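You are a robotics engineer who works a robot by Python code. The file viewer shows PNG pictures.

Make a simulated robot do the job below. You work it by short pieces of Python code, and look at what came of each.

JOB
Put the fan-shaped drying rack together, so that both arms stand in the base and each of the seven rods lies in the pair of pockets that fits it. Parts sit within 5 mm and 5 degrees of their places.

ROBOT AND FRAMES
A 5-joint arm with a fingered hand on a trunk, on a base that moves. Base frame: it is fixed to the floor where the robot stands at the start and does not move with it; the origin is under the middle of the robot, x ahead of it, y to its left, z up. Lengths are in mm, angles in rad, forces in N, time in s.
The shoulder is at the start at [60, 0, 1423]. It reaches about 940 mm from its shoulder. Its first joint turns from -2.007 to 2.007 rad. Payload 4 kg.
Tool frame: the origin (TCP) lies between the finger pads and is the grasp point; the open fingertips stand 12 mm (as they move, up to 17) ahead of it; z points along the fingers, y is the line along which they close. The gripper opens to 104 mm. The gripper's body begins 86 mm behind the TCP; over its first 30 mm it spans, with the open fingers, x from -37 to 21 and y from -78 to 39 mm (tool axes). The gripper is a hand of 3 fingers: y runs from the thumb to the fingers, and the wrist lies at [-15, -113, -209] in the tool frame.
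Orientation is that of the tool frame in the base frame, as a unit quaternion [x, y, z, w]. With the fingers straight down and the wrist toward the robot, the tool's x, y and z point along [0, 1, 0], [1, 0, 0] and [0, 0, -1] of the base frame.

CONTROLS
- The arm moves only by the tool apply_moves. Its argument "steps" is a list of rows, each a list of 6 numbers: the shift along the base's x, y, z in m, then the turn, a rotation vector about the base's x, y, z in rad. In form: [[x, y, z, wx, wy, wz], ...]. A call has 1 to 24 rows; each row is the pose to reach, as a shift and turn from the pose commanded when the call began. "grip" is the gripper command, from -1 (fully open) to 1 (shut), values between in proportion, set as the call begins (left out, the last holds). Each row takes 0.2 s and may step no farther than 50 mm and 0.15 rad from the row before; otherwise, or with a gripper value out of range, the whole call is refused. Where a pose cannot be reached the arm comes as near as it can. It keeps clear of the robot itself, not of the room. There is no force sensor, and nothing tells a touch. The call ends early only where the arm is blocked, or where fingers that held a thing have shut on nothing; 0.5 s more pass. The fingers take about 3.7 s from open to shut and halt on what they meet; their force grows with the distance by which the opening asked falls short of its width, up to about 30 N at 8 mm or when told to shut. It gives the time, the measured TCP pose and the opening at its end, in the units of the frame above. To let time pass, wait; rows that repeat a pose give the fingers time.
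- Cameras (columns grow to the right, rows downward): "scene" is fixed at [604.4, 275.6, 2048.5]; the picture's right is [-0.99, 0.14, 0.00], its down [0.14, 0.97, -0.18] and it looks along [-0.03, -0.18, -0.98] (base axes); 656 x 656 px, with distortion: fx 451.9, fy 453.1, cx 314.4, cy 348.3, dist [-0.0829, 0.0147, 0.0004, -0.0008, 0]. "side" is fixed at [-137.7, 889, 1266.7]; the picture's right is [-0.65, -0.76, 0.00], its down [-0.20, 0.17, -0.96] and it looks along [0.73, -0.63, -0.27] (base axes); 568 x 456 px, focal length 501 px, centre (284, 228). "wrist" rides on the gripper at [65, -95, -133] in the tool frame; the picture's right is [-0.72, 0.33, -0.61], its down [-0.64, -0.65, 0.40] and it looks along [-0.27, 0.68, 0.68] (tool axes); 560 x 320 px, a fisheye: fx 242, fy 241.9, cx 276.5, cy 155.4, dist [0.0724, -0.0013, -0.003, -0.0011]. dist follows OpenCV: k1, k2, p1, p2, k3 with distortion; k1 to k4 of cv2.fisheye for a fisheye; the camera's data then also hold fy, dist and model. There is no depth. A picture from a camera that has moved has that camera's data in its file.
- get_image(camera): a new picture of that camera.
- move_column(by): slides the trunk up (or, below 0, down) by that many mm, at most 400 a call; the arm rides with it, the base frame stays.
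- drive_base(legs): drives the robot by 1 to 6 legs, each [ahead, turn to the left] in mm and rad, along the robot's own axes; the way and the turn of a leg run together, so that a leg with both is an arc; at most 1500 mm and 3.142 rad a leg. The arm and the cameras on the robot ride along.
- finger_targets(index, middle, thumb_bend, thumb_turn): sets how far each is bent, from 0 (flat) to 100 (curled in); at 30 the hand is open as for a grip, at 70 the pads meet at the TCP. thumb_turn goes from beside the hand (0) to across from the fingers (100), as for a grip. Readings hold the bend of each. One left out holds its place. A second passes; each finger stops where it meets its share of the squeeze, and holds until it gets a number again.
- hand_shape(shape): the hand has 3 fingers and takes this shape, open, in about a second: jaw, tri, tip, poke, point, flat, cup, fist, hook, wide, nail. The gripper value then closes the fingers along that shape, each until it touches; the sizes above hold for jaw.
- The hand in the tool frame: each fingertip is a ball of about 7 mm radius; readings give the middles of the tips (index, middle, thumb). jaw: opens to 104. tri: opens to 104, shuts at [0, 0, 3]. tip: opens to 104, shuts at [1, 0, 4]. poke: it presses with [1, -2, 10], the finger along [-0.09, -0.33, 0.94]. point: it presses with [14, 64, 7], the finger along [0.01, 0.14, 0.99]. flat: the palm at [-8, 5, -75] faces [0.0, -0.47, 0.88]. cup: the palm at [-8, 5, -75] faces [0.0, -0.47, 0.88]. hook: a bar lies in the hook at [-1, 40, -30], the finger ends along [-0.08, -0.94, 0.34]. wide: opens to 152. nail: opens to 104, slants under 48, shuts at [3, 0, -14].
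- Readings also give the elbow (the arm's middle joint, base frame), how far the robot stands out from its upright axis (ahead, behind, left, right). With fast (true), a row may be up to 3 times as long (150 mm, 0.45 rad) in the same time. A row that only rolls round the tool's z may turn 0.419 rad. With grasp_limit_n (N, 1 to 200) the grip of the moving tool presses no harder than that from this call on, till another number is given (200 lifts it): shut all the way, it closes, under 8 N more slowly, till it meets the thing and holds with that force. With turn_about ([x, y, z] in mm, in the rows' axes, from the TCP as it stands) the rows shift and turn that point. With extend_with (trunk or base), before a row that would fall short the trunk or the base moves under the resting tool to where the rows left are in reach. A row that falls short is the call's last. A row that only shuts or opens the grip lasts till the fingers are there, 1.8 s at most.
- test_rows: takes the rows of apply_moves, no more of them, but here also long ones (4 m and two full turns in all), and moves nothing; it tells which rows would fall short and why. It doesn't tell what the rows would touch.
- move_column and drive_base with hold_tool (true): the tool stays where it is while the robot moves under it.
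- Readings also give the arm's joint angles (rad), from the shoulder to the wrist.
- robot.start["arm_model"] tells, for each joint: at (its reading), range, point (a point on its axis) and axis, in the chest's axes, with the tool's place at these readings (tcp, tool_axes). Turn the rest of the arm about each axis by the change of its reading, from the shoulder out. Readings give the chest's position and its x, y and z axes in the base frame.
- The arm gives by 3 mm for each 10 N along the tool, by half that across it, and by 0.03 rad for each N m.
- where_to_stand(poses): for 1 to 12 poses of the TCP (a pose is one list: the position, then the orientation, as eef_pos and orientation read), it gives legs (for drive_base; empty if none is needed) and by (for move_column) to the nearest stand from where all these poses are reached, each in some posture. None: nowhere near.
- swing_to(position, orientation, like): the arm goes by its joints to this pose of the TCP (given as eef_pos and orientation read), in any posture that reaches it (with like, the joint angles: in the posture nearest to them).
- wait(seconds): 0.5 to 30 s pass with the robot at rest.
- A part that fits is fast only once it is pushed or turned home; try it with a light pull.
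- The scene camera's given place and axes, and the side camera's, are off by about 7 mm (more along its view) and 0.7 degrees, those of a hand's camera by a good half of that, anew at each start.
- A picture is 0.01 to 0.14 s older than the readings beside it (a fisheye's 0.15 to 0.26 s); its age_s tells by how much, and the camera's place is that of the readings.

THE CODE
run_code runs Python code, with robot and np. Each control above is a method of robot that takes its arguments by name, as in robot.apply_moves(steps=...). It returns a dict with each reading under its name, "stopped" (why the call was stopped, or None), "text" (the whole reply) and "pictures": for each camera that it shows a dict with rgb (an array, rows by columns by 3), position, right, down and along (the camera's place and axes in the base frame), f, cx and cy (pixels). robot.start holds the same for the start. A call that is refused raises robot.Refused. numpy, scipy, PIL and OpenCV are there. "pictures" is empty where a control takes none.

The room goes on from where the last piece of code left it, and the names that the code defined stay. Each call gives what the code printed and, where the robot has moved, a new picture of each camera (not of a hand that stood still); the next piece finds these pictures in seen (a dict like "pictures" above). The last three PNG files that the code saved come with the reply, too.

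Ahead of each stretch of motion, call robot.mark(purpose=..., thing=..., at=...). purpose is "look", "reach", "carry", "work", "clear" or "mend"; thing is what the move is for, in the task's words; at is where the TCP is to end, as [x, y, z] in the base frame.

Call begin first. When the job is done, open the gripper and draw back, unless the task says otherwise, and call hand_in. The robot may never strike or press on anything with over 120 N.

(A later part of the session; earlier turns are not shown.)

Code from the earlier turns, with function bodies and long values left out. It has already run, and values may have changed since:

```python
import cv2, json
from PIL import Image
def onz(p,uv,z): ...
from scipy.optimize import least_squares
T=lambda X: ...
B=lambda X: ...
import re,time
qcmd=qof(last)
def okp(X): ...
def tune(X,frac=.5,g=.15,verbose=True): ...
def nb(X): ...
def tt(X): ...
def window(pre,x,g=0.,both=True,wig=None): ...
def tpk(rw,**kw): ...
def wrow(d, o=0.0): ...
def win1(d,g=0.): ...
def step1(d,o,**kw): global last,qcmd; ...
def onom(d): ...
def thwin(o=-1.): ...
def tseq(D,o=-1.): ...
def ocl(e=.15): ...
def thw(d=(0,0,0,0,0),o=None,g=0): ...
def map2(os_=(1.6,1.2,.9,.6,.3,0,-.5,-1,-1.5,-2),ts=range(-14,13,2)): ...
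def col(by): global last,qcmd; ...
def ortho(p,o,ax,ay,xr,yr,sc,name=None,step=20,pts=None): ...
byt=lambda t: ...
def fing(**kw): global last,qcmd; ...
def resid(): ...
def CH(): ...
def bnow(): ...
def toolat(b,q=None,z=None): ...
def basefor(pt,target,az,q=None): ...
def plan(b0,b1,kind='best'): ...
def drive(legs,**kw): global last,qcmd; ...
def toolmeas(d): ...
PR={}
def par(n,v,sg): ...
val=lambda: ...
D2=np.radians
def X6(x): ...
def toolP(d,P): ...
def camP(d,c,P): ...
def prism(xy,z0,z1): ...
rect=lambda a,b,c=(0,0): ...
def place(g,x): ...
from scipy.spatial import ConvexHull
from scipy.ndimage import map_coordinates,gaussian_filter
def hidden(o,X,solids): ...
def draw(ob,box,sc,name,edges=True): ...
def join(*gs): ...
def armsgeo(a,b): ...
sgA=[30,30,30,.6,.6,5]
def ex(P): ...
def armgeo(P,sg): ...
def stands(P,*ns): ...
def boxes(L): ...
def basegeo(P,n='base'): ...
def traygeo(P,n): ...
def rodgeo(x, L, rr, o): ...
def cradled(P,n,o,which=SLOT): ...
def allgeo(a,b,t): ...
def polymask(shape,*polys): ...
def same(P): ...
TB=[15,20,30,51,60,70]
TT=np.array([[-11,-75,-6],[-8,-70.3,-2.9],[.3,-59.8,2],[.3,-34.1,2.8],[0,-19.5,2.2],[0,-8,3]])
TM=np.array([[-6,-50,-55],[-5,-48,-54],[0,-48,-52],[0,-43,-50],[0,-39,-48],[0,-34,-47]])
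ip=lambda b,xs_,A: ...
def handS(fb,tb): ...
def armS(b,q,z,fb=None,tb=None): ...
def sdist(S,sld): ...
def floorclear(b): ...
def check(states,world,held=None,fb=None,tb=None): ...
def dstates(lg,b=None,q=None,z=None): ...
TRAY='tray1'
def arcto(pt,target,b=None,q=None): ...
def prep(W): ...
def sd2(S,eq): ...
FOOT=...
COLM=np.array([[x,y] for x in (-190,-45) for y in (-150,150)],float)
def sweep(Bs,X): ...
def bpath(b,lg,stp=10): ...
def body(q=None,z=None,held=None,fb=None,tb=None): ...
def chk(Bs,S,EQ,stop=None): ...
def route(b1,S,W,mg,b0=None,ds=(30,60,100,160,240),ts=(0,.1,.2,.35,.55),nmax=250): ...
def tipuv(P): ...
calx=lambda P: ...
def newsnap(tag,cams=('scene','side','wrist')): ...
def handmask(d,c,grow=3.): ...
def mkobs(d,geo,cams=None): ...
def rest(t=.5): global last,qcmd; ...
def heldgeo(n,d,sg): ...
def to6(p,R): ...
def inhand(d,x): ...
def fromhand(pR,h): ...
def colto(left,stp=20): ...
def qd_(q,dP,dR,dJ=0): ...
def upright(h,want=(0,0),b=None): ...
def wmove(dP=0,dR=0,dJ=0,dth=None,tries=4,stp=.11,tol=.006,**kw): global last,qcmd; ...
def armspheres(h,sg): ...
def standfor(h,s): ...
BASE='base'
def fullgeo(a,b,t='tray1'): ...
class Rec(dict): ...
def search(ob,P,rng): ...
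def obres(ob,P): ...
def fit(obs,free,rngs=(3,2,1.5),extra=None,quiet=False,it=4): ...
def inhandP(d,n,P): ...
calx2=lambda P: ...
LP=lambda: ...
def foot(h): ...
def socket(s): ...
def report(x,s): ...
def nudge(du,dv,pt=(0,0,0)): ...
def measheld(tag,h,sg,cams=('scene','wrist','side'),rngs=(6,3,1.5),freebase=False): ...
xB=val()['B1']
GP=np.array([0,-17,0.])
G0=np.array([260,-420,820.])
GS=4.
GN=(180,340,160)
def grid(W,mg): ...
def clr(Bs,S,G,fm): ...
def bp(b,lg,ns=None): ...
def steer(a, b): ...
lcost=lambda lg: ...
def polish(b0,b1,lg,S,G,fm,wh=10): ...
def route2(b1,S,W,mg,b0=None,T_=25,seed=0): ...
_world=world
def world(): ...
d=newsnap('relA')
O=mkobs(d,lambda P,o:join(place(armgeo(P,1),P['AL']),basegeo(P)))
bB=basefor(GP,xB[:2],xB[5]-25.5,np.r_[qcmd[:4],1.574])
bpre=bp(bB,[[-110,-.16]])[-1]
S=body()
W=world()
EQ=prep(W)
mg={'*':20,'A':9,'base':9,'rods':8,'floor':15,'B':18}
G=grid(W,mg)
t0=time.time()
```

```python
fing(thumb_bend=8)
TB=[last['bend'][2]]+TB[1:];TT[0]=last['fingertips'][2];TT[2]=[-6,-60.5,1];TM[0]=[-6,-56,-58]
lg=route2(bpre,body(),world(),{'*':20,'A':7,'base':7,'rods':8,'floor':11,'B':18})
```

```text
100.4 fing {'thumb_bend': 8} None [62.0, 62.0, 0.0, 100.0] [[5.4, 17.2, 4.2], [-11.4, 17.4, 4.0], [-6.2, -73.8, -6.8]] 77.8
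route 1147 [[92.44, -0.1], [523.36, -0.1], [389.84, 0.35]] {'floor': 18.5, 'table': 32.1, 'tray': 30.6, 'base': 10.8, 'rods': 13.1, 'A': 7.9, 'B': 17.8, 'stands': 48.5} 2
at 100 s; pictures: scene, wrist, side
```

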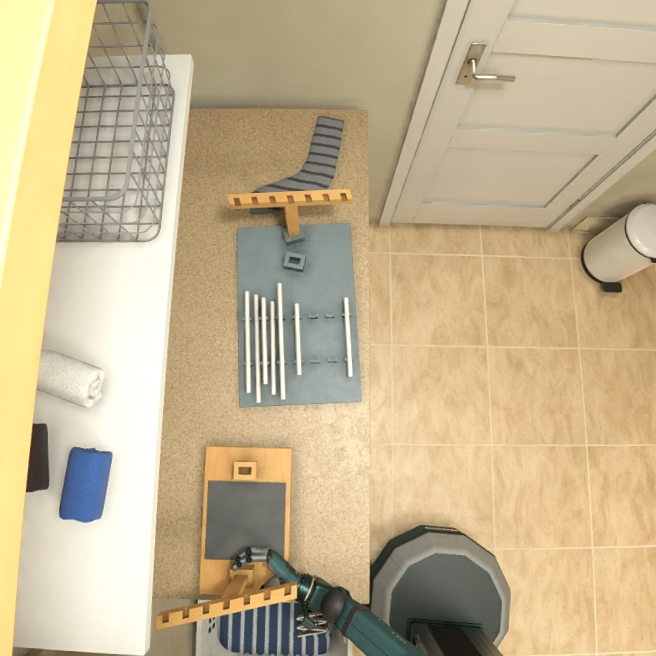

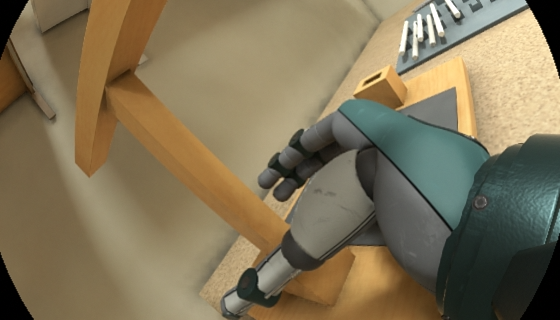

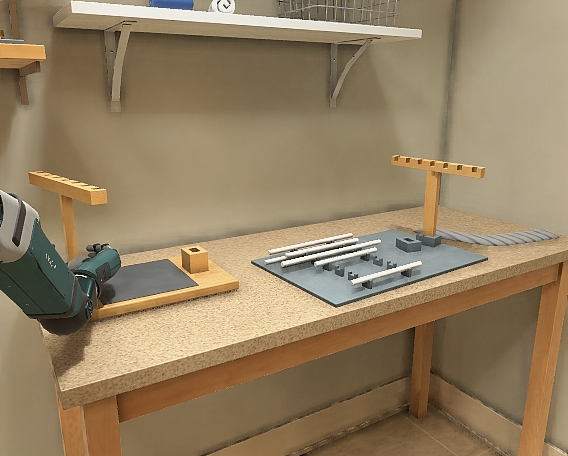

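```python
robot.mark(purpose='reach',thing='second arm',at=B([*xB[:2],945]).tolist())
r=drive(lg[:2])
lg=route2(bpre,body(),world(),{'*':20,'A':7,'base':7,'rods':8,'floor':11,'B':17})
if lg and not r['stopped']: r=drive(lg)
d=newsnap('preB');par('B5',val()['B1'],sgA);O=mkobs(d,lambda P,o:join(place(armgeo(P,1),P['AL']),place(armgeo(P,-1),P['B5']),stands(P,'A1','B1'),basegeo(P),traygeo(P,TRAY)));fit(O,['AL','B5','t_preB'],(4,2,1.5))
```

```text
104.5 drive [[92.437, -0.101], [523.356, -0.1]] [] base [ -89.26  442.98 -106.36] err [ 1.38 -3.48  0.27] tcp [504.98 -26.92 959.8 ] [-1.215, 2.316, 0.037, -0.796, 1.508]
route 483 [[193.19, 0.16], [193.27, 0.18]] {'table': 34.2, 'tray': 43.5, 'rods': 42.7, 'B': 18.1, 'stands': 49.8} 0
107.5 drive [[193.193, 0.156], [193.269, 0.184]] [] base [-137.12   61.54  -87.05] err [-1.    0.28 -0.21] tcp [ 579.52 -184.19  960.1 ] [-1.215, 2.313, 0.045, -0.799, 1.508]
AL [ 721.51  719.49 1084.01   -0.29   -0.06   -0.32] +- [0.13 0.08 0.09 0.09 0.06 0.06]
B5 [ 617.12 -159.75 1067.89    0.06    0.04   17.41] +- [0.16 0.17 0.15 0.07 0.06 0.07]
t_preB [-0.04  1.02  0.21 -0.06 -0.    0.03] +- [0.27 0.21 0.18 0.07 0.06 0.07]
[('preB', 'scene', 697, 0.13), ('preB', 'wrist', 240, 0.11), ('preB', 'side', 764, 0.13)]
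at 108 s; pictures: scene, wrist, side
```

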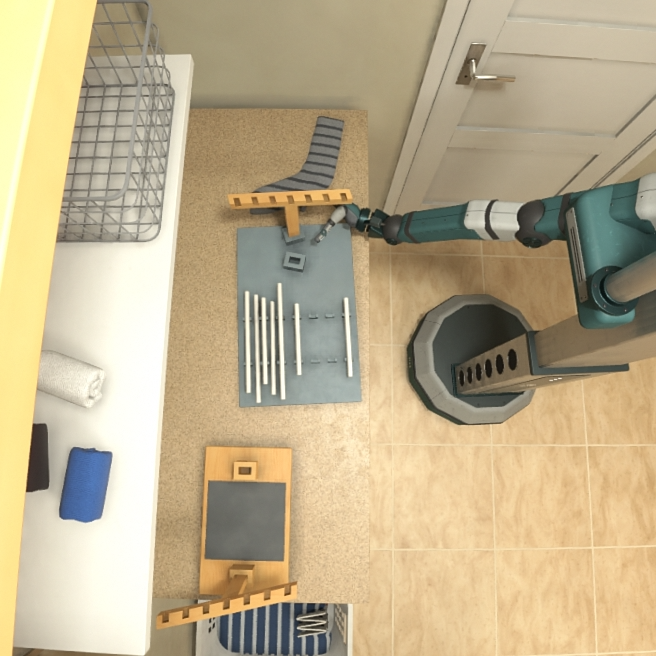

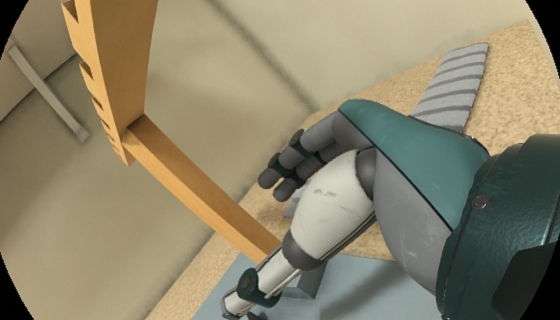

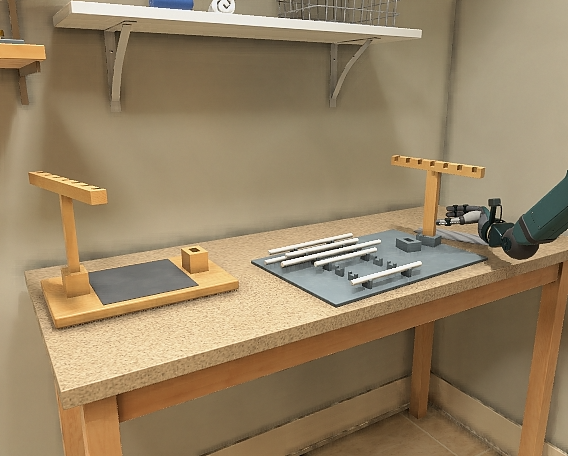

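```python
xB=val()['B5'];GP=np.array([0,-17,1.5]);colto(65)
lg=arcto(GP,xB[:2]-[0,1.]);o=chk(bp(bnow(),lg),body(),prep(world()));print(lg,o)
assert min(o.values())>6
r=drive(lg);d=newsnap('atB',('scene','wrist'));O=mkobs(d,lambda P,o:join(place(armgeo(P,-1),P['B5']),stands(P,'A1','B1'),traygeo(P,TRAY)));fit(O,['t_atB'],(3,1.5))
p,R=toolP(d,val());e=R.T@(np.array([*xB[:2],p[2]])-p);print(e,np.degrees(np.arctan2(R[1,2],R[0,2]))-xB[5])
if np.linalg.norm(e-GP)<2.5:
    fing(index=70,middle=70,thumb_bend=44);fing(index=78,middle=78,thumb_bend=60);rest(.5)
    ARMS={'A':'AL'};hB=inhand(d,xB);d,O,hB,x=measheld('gripB',hB,-1)
```

```text
108.4 col -14.0 ok [] [-1.215, 2.311, 0.045, -0.799, 1.508] z 946.0 -14.1 65.0
[[107.41613531363268, 0.15456347569845505]] {'table': 19.8, 'tray': 19.4, 'B': 14.1, 'stands': 36.5}
110.1 drive [[107.416, 0.155]] [] base [-123.58  -43.46  -78.18] err [-0.18  0.53 -0.03] tcp [ 623.02 -177.54  946.4 ] [-1.215, 2.316, 0.038, -0.796, 1.508]
t_atB [-0.33 -2.43 -0.81  0.08  0.06  0.02] +- [0.29 0.06 0.16 0.03 0.07 0.03]
[('atB', 'scene', 216, 0.17), ('atB', 'wrist', 188, 0.12)]
[  1.22 -19.73   4.58] 10.983087847519894
at 110 s; pictures: scene, wrist, side
```

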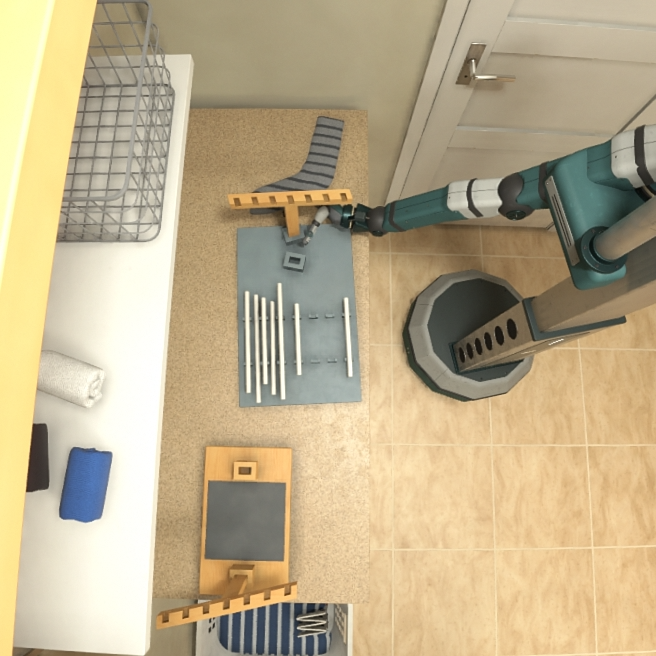

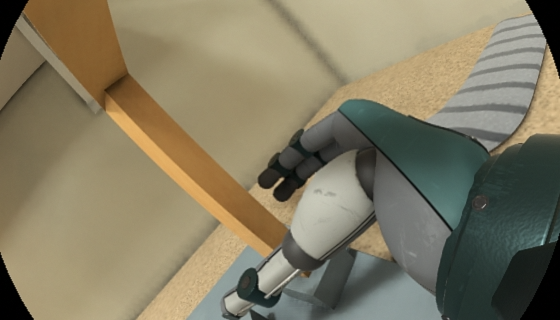

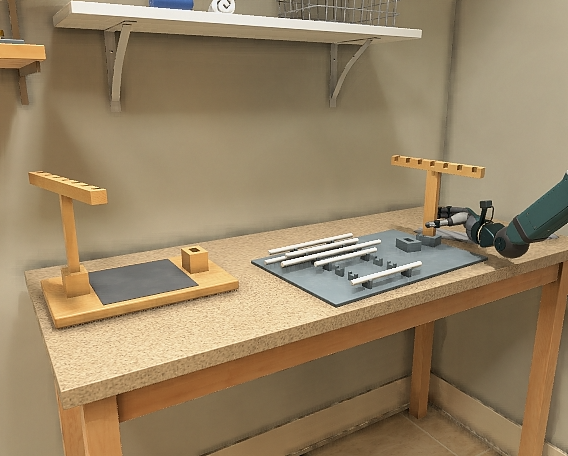

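```python
dv=R@(e-GP);nudge(dv[0],dv[1])
d=newsnap('atB2',('scene','wrist'));O=mkobs(d,O[0]['geo']);fit(O,['t_atB2'],(4,2,1.5))
p,R=toolP(d,val());e=R.T@(np.array([*xB[:2],p[2]])-p);print(e)
assert np.linalg.norm((e-GP)[1:])<2
fing(index=70,middle=70,thumb_bend=44);fing(index=78,middle=78,thumb_bend=60)
ARMS={'A':'AL'};hB=inhand(d,xB);d,O,hB,x=measheld('gripB',hB,-1)
robot.mark(purpose='carry',thing='second arm',at=B([720,452,958]).tolist())
col(10);d,O,hB,x=measheld('liftB1',hB,-1)
```

```text
110.8 drive [[1.91, 0.008]] [] base [-122.68  -47.06  -77.73] err [ 0.5  -1.73  0.  ] tcp [ 624.33 -174.39  945.8 ] [-1.215, 2.316, 0.038, -0.796, 1.508]
t_atB2 [-1.39 -1.46  0.06 -0.24 -0.08  0.02] +- [0.3  0.07 0.17 0.03 0.07 0.03]
[('atB2', 'scene', 214, 0.16), ('atB2', 'wrist', 208, 0.3)]
[  1.07 -16.42   2.41]
112.0 fing {'index': 70, 'middle': 70, 'thumb_bend': 44} None [70.0, 70.0, 48.0, 100.0] [[5.2, 7.4, 4.0], [-10.8, 7.3, 4.0], [-1.6, -41.9, 3.1]] 34.3
113.1 fing {'index': 78, 'middle': 78, 'thumb_bend': 60} None [74.0, 74.0, 59.0, 100.0] [[7.8, -0.3, -1.4], [-10.7, -0.7, -5.2], [1.4, -28.0, 5.5]] 14.3
in hand [  3.28   8.69 125.9    4.63  -1.38 -11.66] pose [ 620.25 -164.08 1068.77    1.31    0.91   17.25] [[7.8, -0.3, -1.4], [-10.7, -0.7, -5.2], [1.4, -28.0, 5.5]] [0.13, 0.46, 0.16]
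114.0 col 10 ok [] [-1.213, 2.316, 0.038, -0.796, 1.508] z 956.7 11.6 55.0
in hand [  0.44   8.54 123.85   6.1   -1.25 -14.02] pose [ 620.1  -164.7  1079.8     2.36    1.61   14.67] [[4.3, 0.0, -1.9], [-10.7, -0.7, -5.2], [1.4, -28.0, 5.5]] [0.14, 0.34, 0.18]
at 114 s; pictures: scene, wrist, side
```

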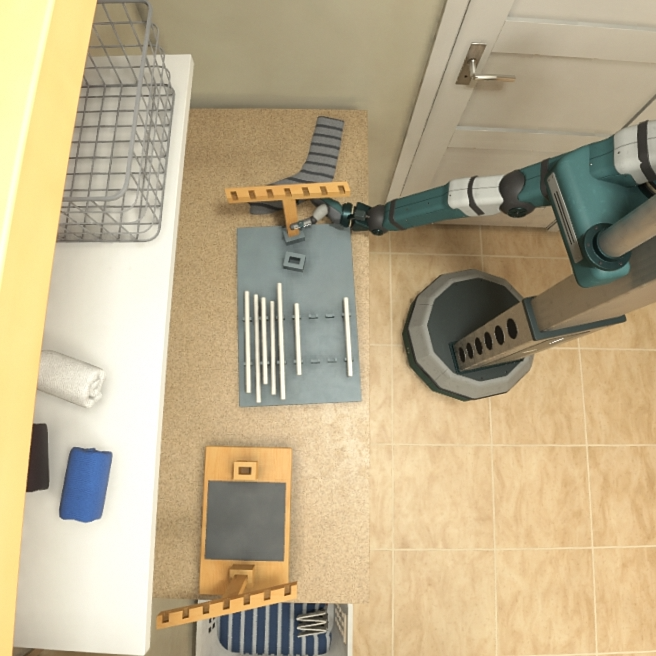

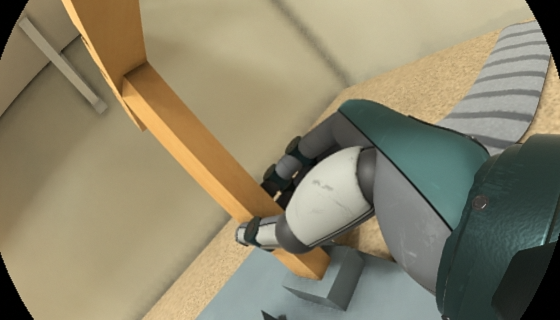

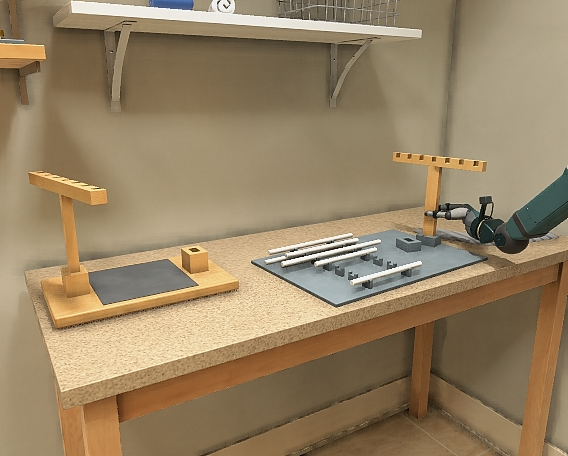

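```python
import inspect, time
names=[n for n,v in globals().items() if inspect.isfunction(v)]
robot.mark(purpose='carry',thing='second arm',at=[float(a) for a in B(np.r_[socket(-1)[:2],965])])
colto(0,19)
d,O,hB,x=measheld('B10',hB,-1)
```

```text
115.0 col 19.0 ok [] [-1.215, 2.313, 0.044, -0.799, 1.508] z 975.2 18.5 36.0
115.9 col 19.0 ok [] [-1.215, 2.316, 0.04, -0.798, 1.508] z 994.1 18.9 17.0
116.8 col 17.0 ok [] [-1.215, 2.316, 0.037, -0.796, 1.508] z 1010.6 16.5 0.0
in hand [  1.36   9.2  123.99   5.07  -0.85 -13.49] pose [ 621.17 -162.92 1134.15    1.32    1.46   15.32] [[4.3, 0.0, -1.9], [-10.7, -0.7, -5.2], [0.3, -28.5, 5.1]] [0.14, 0.48, 0.18]
at 117 s; pictures: scene, wrist, side
```

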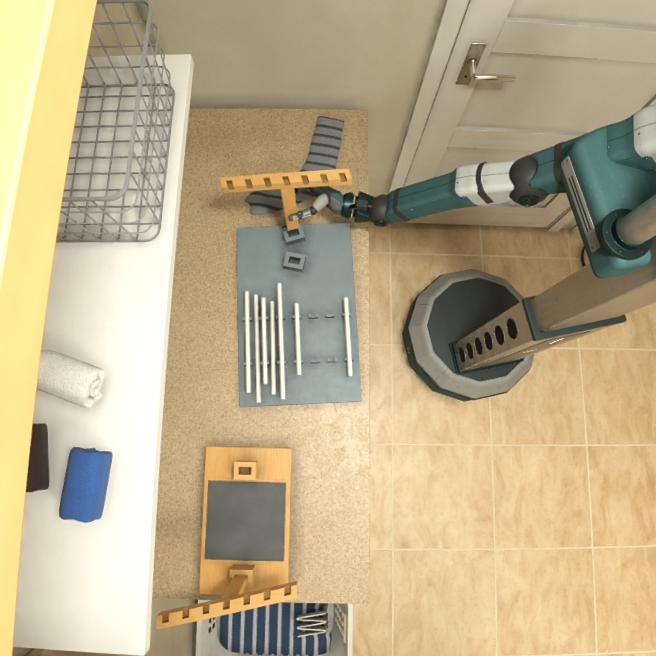

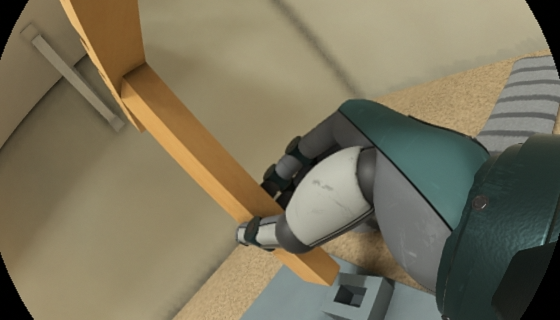

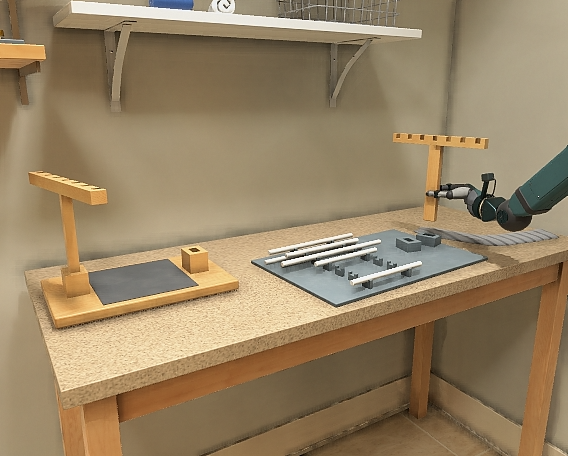

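```python
print([o['cam'] for o in O])
draw(O[1],(20,0,400,320),3,'w.png')
draw(O[0],(210,150,400,290),5,'s.png')
print(upright(hB))
```

```text
['scene', 'wrist', 'side']
[-0.03 -0.02]
at 117 s; pictures: w.png, s.png
```

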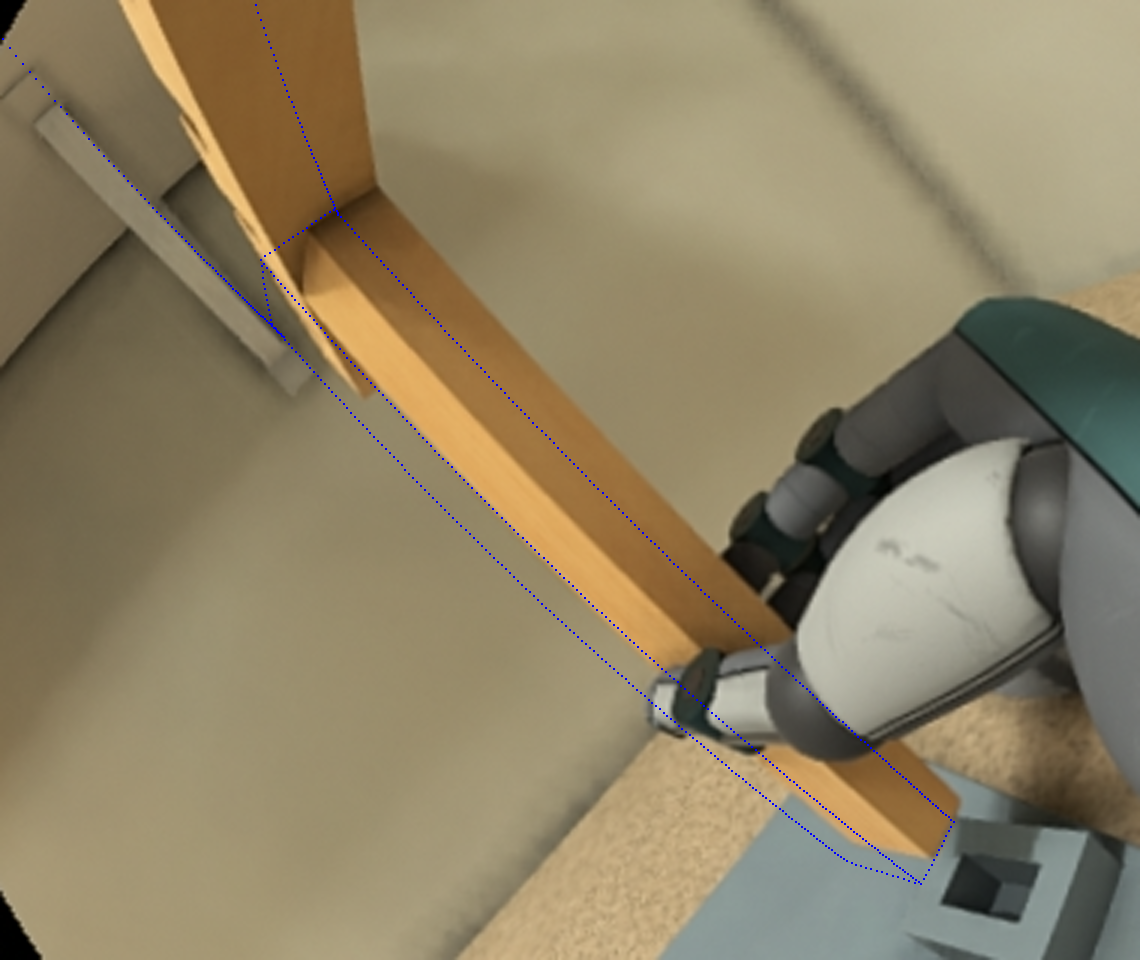

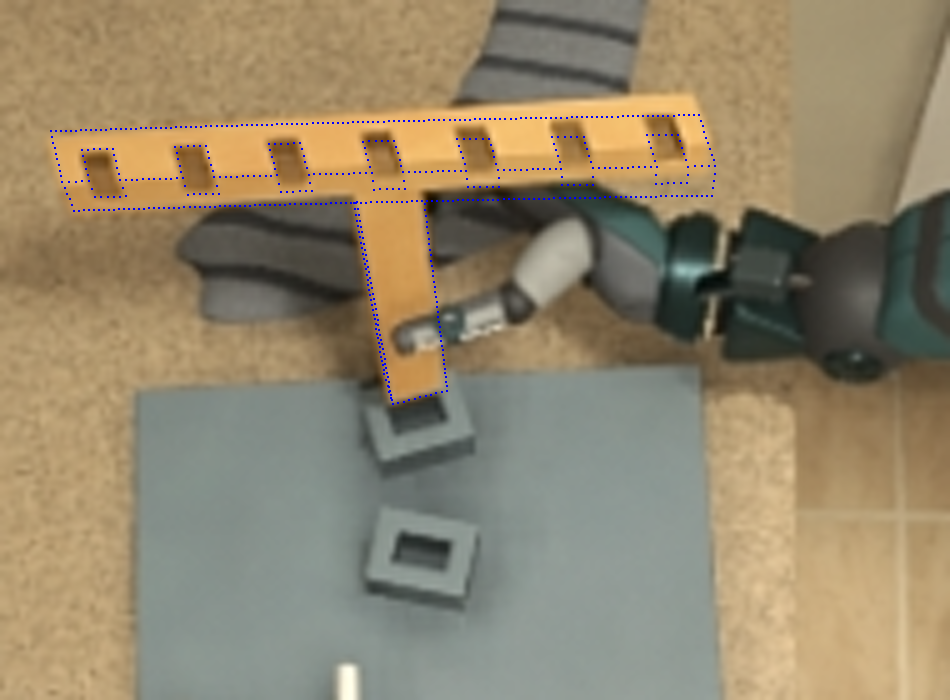

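```python
n='HB10';x0=val()[n].copy();t0=PR['t_B10'][1].copy();best=[]
for dx in ([0,-6,0,1,0,3],[0,-8,0,2,0,3],[0,-6,0,0,0,3],[0,-6,0,1,-1,4]):
    par(n,x0+dx,[30,30,30,3,3,5]);PR['t_B10'][0]=t0.copy()
    fit(O,[n,'t_B10'],(5,3,1.5),quiet=True)
    r=[round(float(np.median(abs(obres(o,val())))),2) for o in O if len(o['m'][0])]
    print(val()[n],val()['t_B10'],r,[len(o['m'][0]) for o in O]);best.append((sum(r),val()[n].copy(),val()['t_B10'].copy()))
best.sort(key=lambda a:a[0]);PR[n][0]=best[0][1];PR['t_B10'][0]=best[0][2]
hB=inhand(d,val()[n]);print(hB,upright(hB))
draw(O[1],(20,0,400,320),3,'w.png')
draw(O[0],(210,150,400,290),5,'s.png')
```

```text
[ 622.63 -167.35 1133.52    2.34    1.5    18.04] [-0.19 -0.28  0.61 -0.02 -0.02 -0.01] [0.12, 0.16, 0.16] [639, 201, 620]
[ 622.56 -167.39 1133.45    2.83    1.75   17.88] [ 0.67  1.5  -0.94 -0.14  0.01  0.02] [0.13, 0.4, 0.17] [641, 128, 621]
[ 622.64 -167.35 1133.52    2.34    1.5    18.04] [-0.19 -0.29  0.61 -0.02 -0.02 -0.01] [0.12, 0.16, 0.16] [638, 201, 620]
[ 622.63 -167.35 1133.52    2.34    1.5    18.04] [-0.18 -0.29  0.61 -0.02 -0.02 -0.01] [0.12, 0.16, 0.16] [639, 201, 620]
[ -1.24  -0.4  122.89   6.11  -1.35 -10.71] [-0.03 -0.04]
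at 117 s; pictures: w.png, s.png
```

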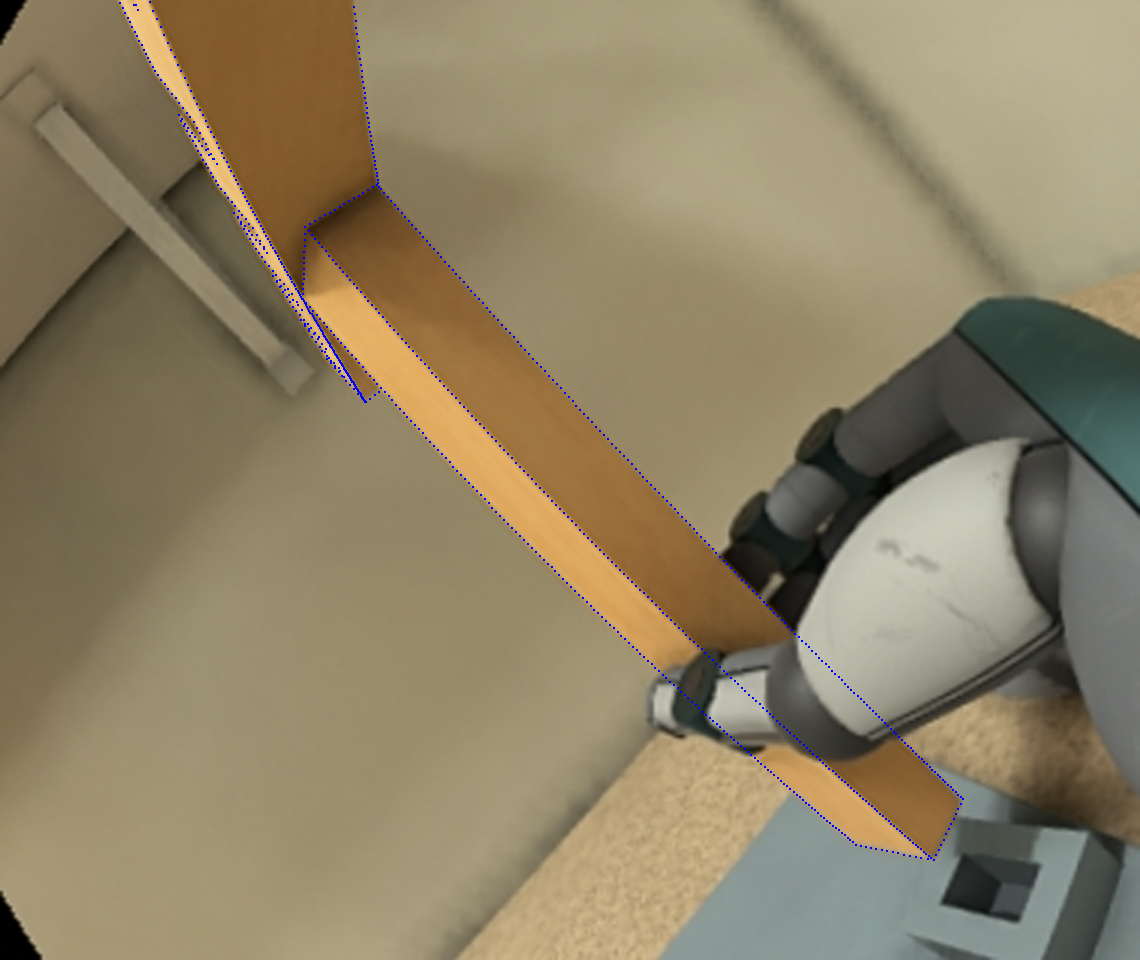

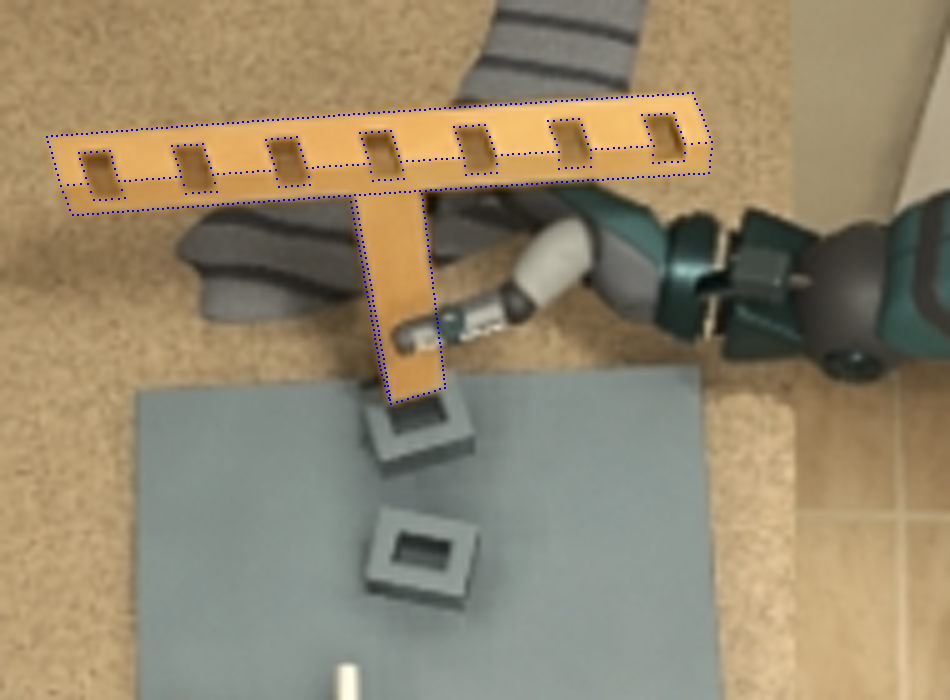

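```python
up=upright(hB);qn=qd_(qcmd,*up);b=bnow();x=fromhand(toolat(b,qn),hB);print(up,qn,x)
az=b[2]-np.degrees(qcmd[0])+val()['base'][5]-x[5];b1=basefor(foot(hB),socket(-1),az,qn);print(az,b1)
print(chk(np.array(b1)[None],body(qn,held=armspheres(hB,-1)),prep(world())))
```

```text
[-0.03 -0.04] [-1.22  2.32  0.04 -0.83  1.47] [ 619.98 -161.62 1139.48   -0.     -0.     18.03]
-26.485070037445993 [ 50.93 812.27 -96.1 ]
{'floor': 51.2, 'base': 10.2}
at 117 s; pictures: none, as the robot has not moved
```

```python
wmove(*up)
b1=standfor(hB,-1);print(b1,fromhand(toolat(bnow()),hB))
S=body(held=armspheres(hB,-1));W=world()
lg=route2(b1,S,W,{'*':15,'base':7,'floor':15})
```

```text
117.5 wmove 1 / 1 (-9, 3) ok [-1.215, 2.32, 0.031, -0.826, 1.475] tcp [ 622.9  -172.49 1019.  ]
[ 51.38 811.93 -96.11] [ 619.23 -162.   1139.46    0.2    -0.07   18.04]
ends too tight [-15.     3.31] {'stands': 45.9} {'floor': 50.7, 'base': 10.2}
at 117 s; pictures: scene, wrist, side
```

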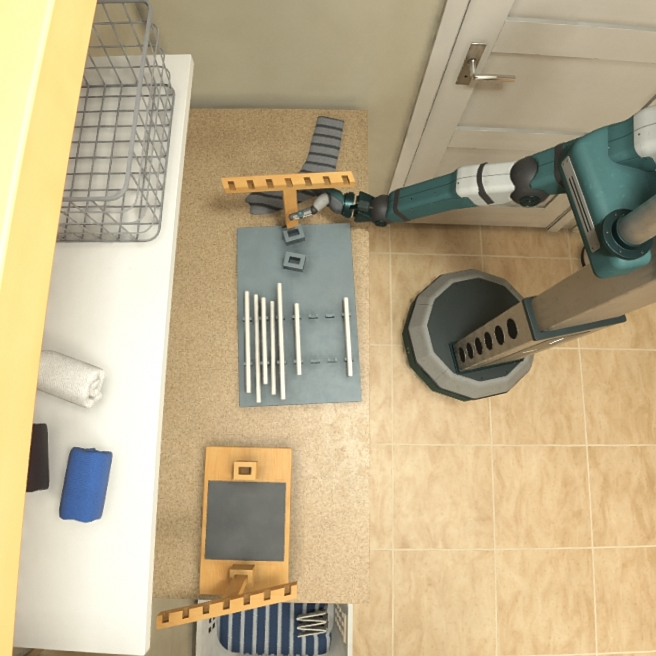

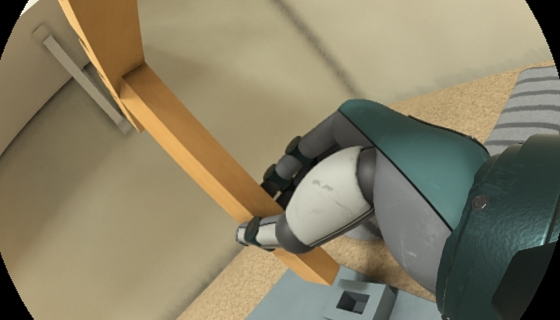

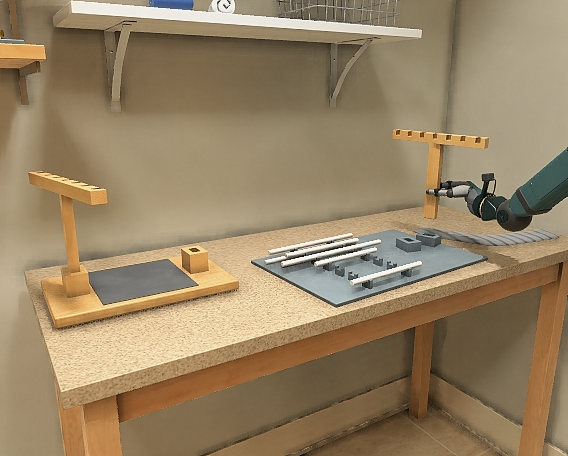

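```python
def clr(Bs,S,G,fm):
    X=sweep(Bs,S);c=(map_coordinates(G,((X[:,:3]-G0)/GS).T,order=1,mode='nearest')-X[:,3]).reshape(len(Bs),-1).min(1)
    F=sweep(Bs,FOOT)
    for lo,hi in (([426,718],[480,772]),([398,930],[1000,1310]),([-1500,-900],[900,-570]),([-900,-700],[-470,-200])): c=np.minimum(c,np.linalg.norm(F-np.clip(F,lo,hi),axis=1).reshape(len(Bs),-1).min(1)-fm)
    return np.minimum(c,385-sweep(Bs,COLM)[:,0].reshape(len(Bs),-1).max(1))
lg=route2(b1,S,W,{'*':15,'base':7,'floor':15})
```

```text
route 1093 [[-447.85, -0.67], [-441.8, 0.35]] {'floor': 48.3, 'base': 10.2, 'rods': 40.3, 'stands': 45.9} 0
at 117 s; pictures: none, as the robot has not moved
```

```python
drive(lg)
d,O,hB,x=measheld('B11',hB,-1);f=report(x,-1)
draw(O[1],(20,0,400,320),3,'w.png')
```

```text
122.7 drive [[-447.852, -0.667], [-441.803, 0.346]] [] base [ 55.42 806.42 -96.67] err [ 4.04 -5.51 -0.56] tcp [ 720.59  443.67 1017.7 ] [-1.215, 2.314, 0.04, -0.831, 1.473]
in hand [ -1.33   0.6  123.19   5.36  -1.71 -10.36] pose [ 719.39  458.07 1138.63   -0.93   -0.49   -0.53] [[4.3, 0.0, -1.9], [-11.8, -0.8, -3.6], [0.0, -27.0, 5.5]] [0.12, 0.13, 0.15]
foot-socket [  1.55 -14.85  11.95] tilt [-0.93 -0.49] yaw -0.21
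at 123 s; pictures: scene, wrist, side, w.png
```

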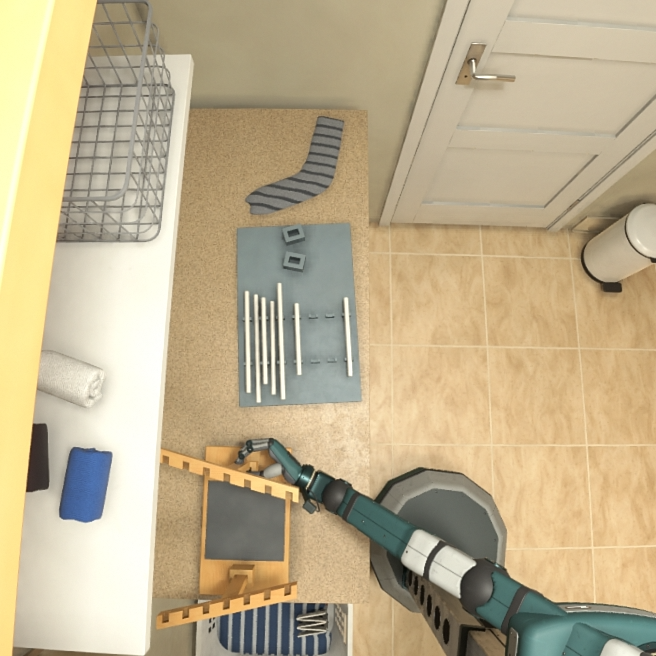

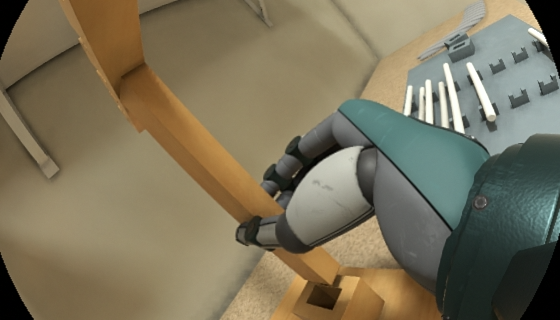

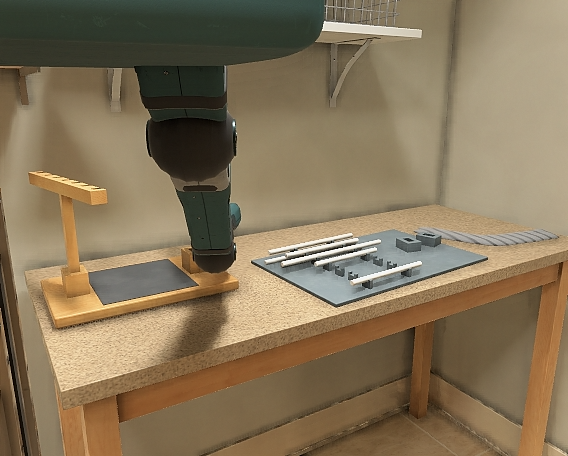

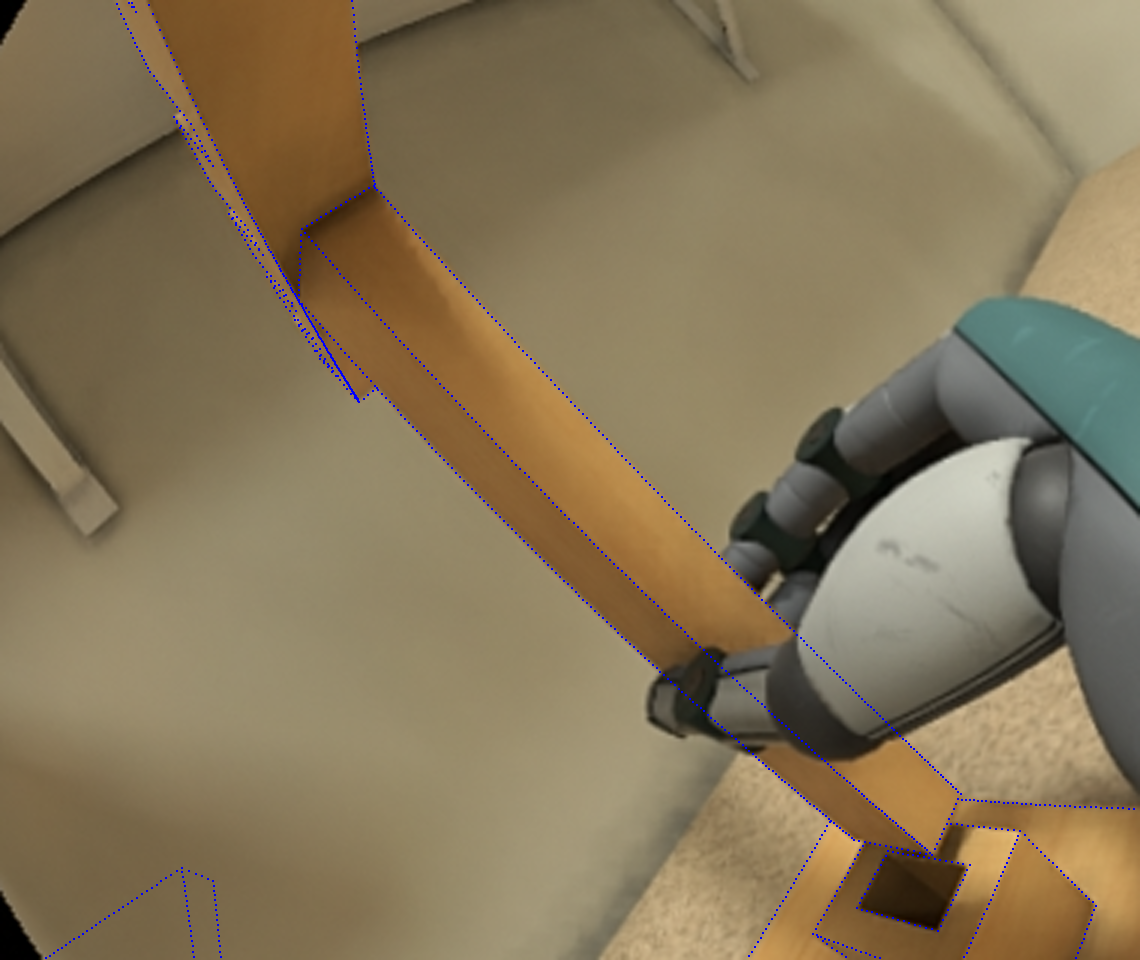

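```python
a=robot.start['pictures']['scene']['rgb'][190:310,560:656];b_=seen['scene']['rgb'][190:310,560:656]
Image.fromarray(cv2.resize(np.hstack([a,b_]),None,fx=4,fy=4,interpolation=cv2.INTER_CUBIC)).save('bin.png')
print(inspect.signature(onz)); cam=camP(d,'scene',val())
for p in [(583,262),(603,290),(622,291)]: print(T(onz(cam,p,0)))
up=upright(hB);print(up)
wmove(*up)
x=fromhand(toolat(bnow()),hB);f=report(x,-1)
nudge(-f[0],-f[1],foot(hB));col(-7)
d,O,hB,x=measheld('B12',hB,-1);f=report(x,-1)
draw(O[1],(250,220,400,320),7,'w.png')
```

```text
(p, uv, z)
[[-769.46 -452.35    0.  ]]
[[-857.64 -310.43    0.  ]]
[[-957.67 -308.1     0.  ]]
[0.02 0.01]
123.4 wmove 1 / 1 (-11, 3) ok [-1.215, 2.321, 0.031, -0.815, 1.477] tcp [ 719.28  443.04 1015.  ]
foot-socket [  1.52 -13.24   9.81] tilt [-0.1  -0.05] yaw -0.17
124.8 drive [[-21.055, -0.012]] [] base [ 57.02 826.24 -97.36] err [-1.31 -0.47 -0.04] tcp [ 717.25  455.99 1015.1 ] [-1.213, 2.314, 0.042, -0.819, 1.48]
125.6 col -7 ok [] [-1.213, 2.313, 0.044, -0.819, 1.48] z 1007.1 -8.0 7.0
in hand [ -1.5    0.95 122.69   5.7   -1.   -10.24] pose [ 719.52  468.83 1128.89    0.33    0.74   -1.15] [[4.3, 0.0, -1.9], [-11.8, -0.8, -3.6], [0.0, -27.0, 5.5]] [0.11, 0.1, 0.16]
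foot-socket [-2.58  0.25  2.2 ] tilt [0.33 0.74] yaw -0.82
at 126 s; pictures: scene, wrist, side, bin.png, w.png
```

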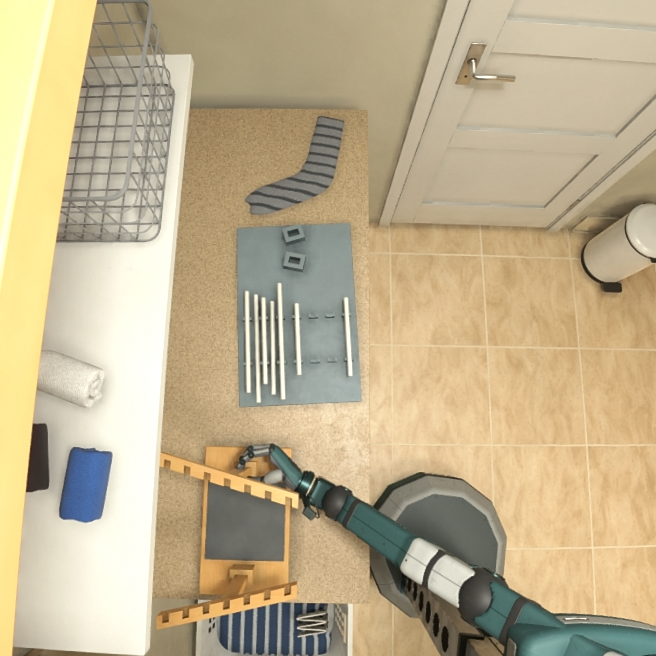

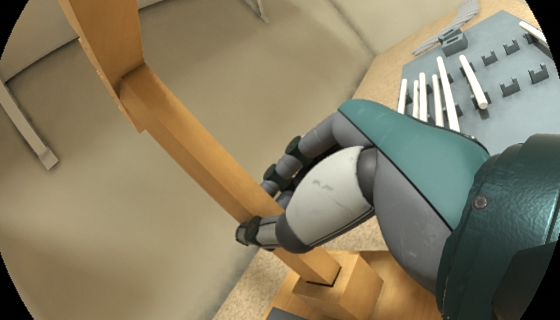

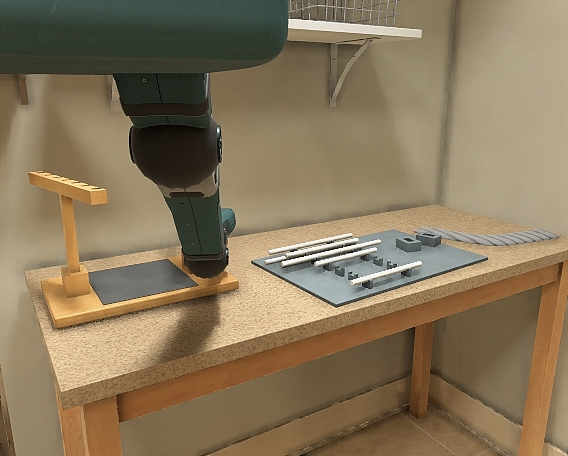

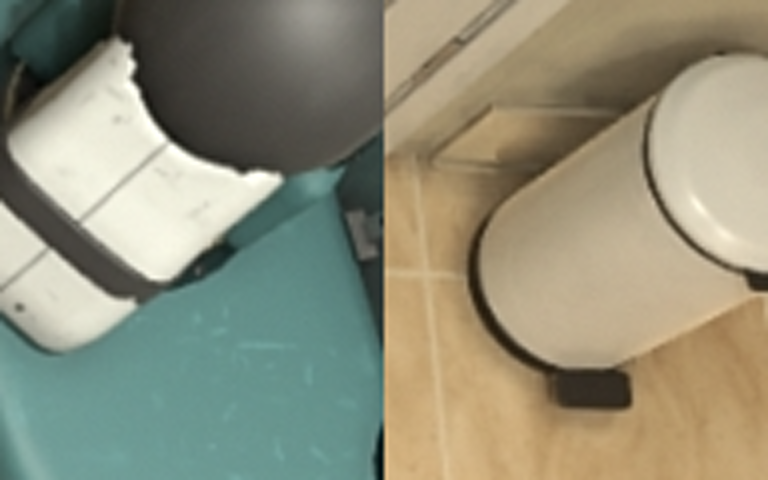

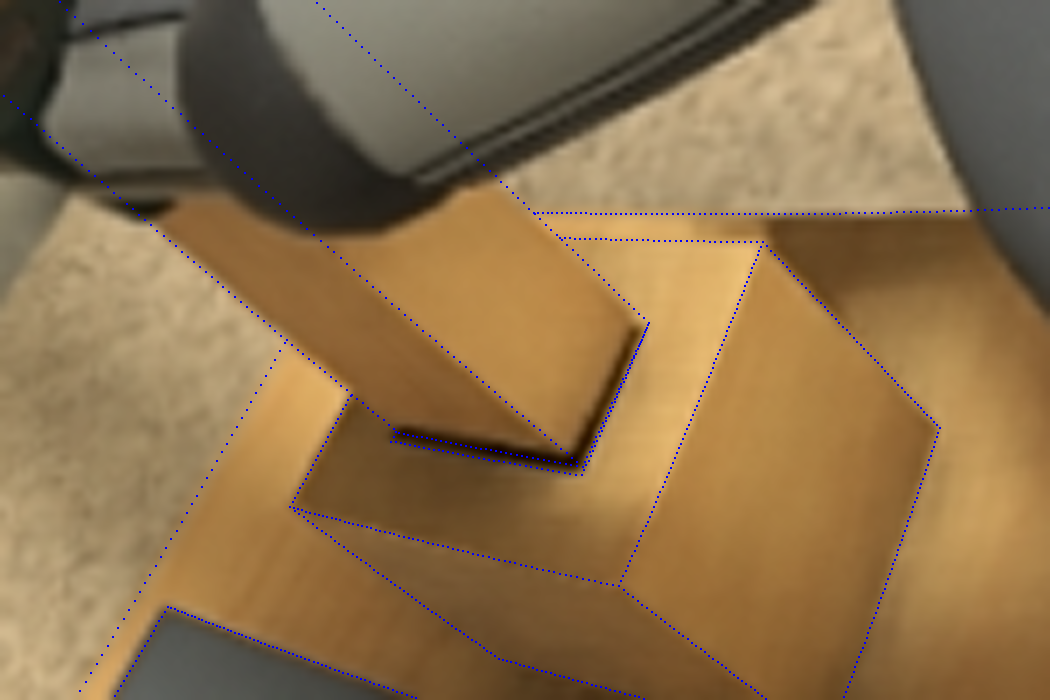

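```python
d11,d12=byt('B11'),byt('B12')
a=d11['wrist']['rgb'].astype(float);b_=d12['wrist']['rgb'].astype(float)
Image.fromarray(cv2.resize(np.vstack([d11['wrist']['rgb'][240:305,280:380],d12['wrist']['rgb'][240:305,280:380]]),None,fx=9,fy=9,interpolation=cv2.INTER_CUBIC)).save('w.png')
```

```text
at 126 s; pictures: w.png
```

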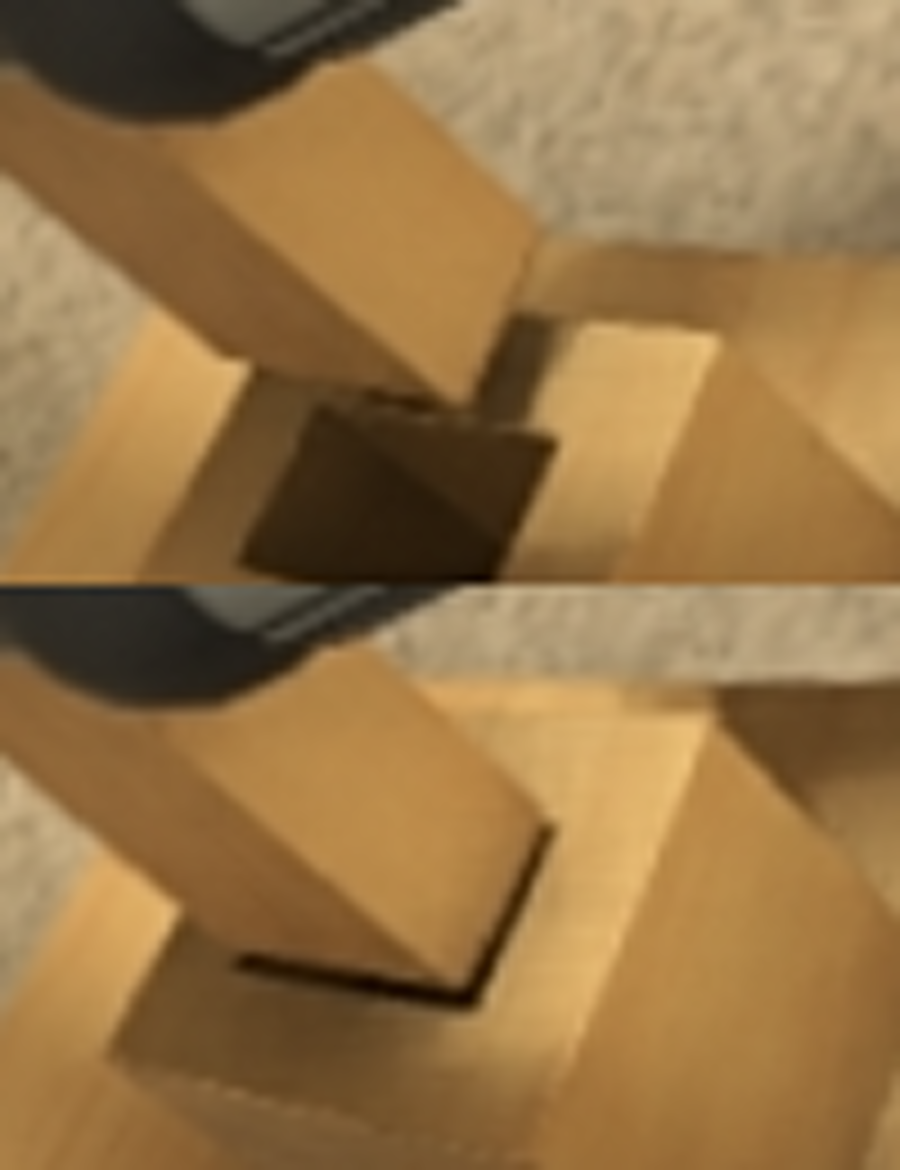

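```python
def gB(n): return lambda P,o:join(place(armgeo(P,-1),P[n]),basegeo(P,BASE),place(armgeo(P,1),P['AL']))
h11=inhand(d11,val()['HB11']);PR['HB12'][0]=fromhand(toolP(d12,val()),h11)
O11=mkobs(d11,gB('HB11'),('scene','wrist'));O12=mkobs(d12,gB('HB12'),('scene','wrist'))
fit(O11+O12,['HB11','HB12','t_B11','t_B12'],(1.2,1.),extra=lambda P:(inhandP(d11,'HB11',P)-inhandP(d12,'HB12',P))/[.1,.1,.1,.03,.03,.03])
x=val()['HB12'];hB=inhand(d12,x);f=report(x,-1);print(hB)
draw(O12[1],(250,220,400,320),7,'w.png')
```

```text
HB11 [ 719.27  458.07 1138.79   -0.85   -0.32   -0.49] +- [0.19 0.11 0.34 0.06 0.09 0.06]
HB12 [ 719.61  468.68 1129.59    0.14    0.16   -1.22] +- [0.18 0.11 0.31 0.05 0.08 0.06]
t_B11 [-0.65  0.01 -0.91 -0.23  0.11  0.  ] +- [0.25 0.12 0.29 0.04 0.06 0.06]
t_B12 [ 0.51  1.1  -0.28 -0.01  0.04  0.03] +- [0.22 0.1  0.26 0.04 0.06 0.06]
[('B11', 'scene', 468, 0.12), ('B11', 'wrist', 273, 0.14), ('B12', 'scene', 475, 0.11), ('B12', 'wrist', 279, 0.1)]
foot-socket [-0.5  -0.53  2.89] tilt [0.14 0.16] yaw -0.9
[ -1.17   0.66 123.11   5.41  -1.52 -10.31]
at 126 s; pictures: w.png
```

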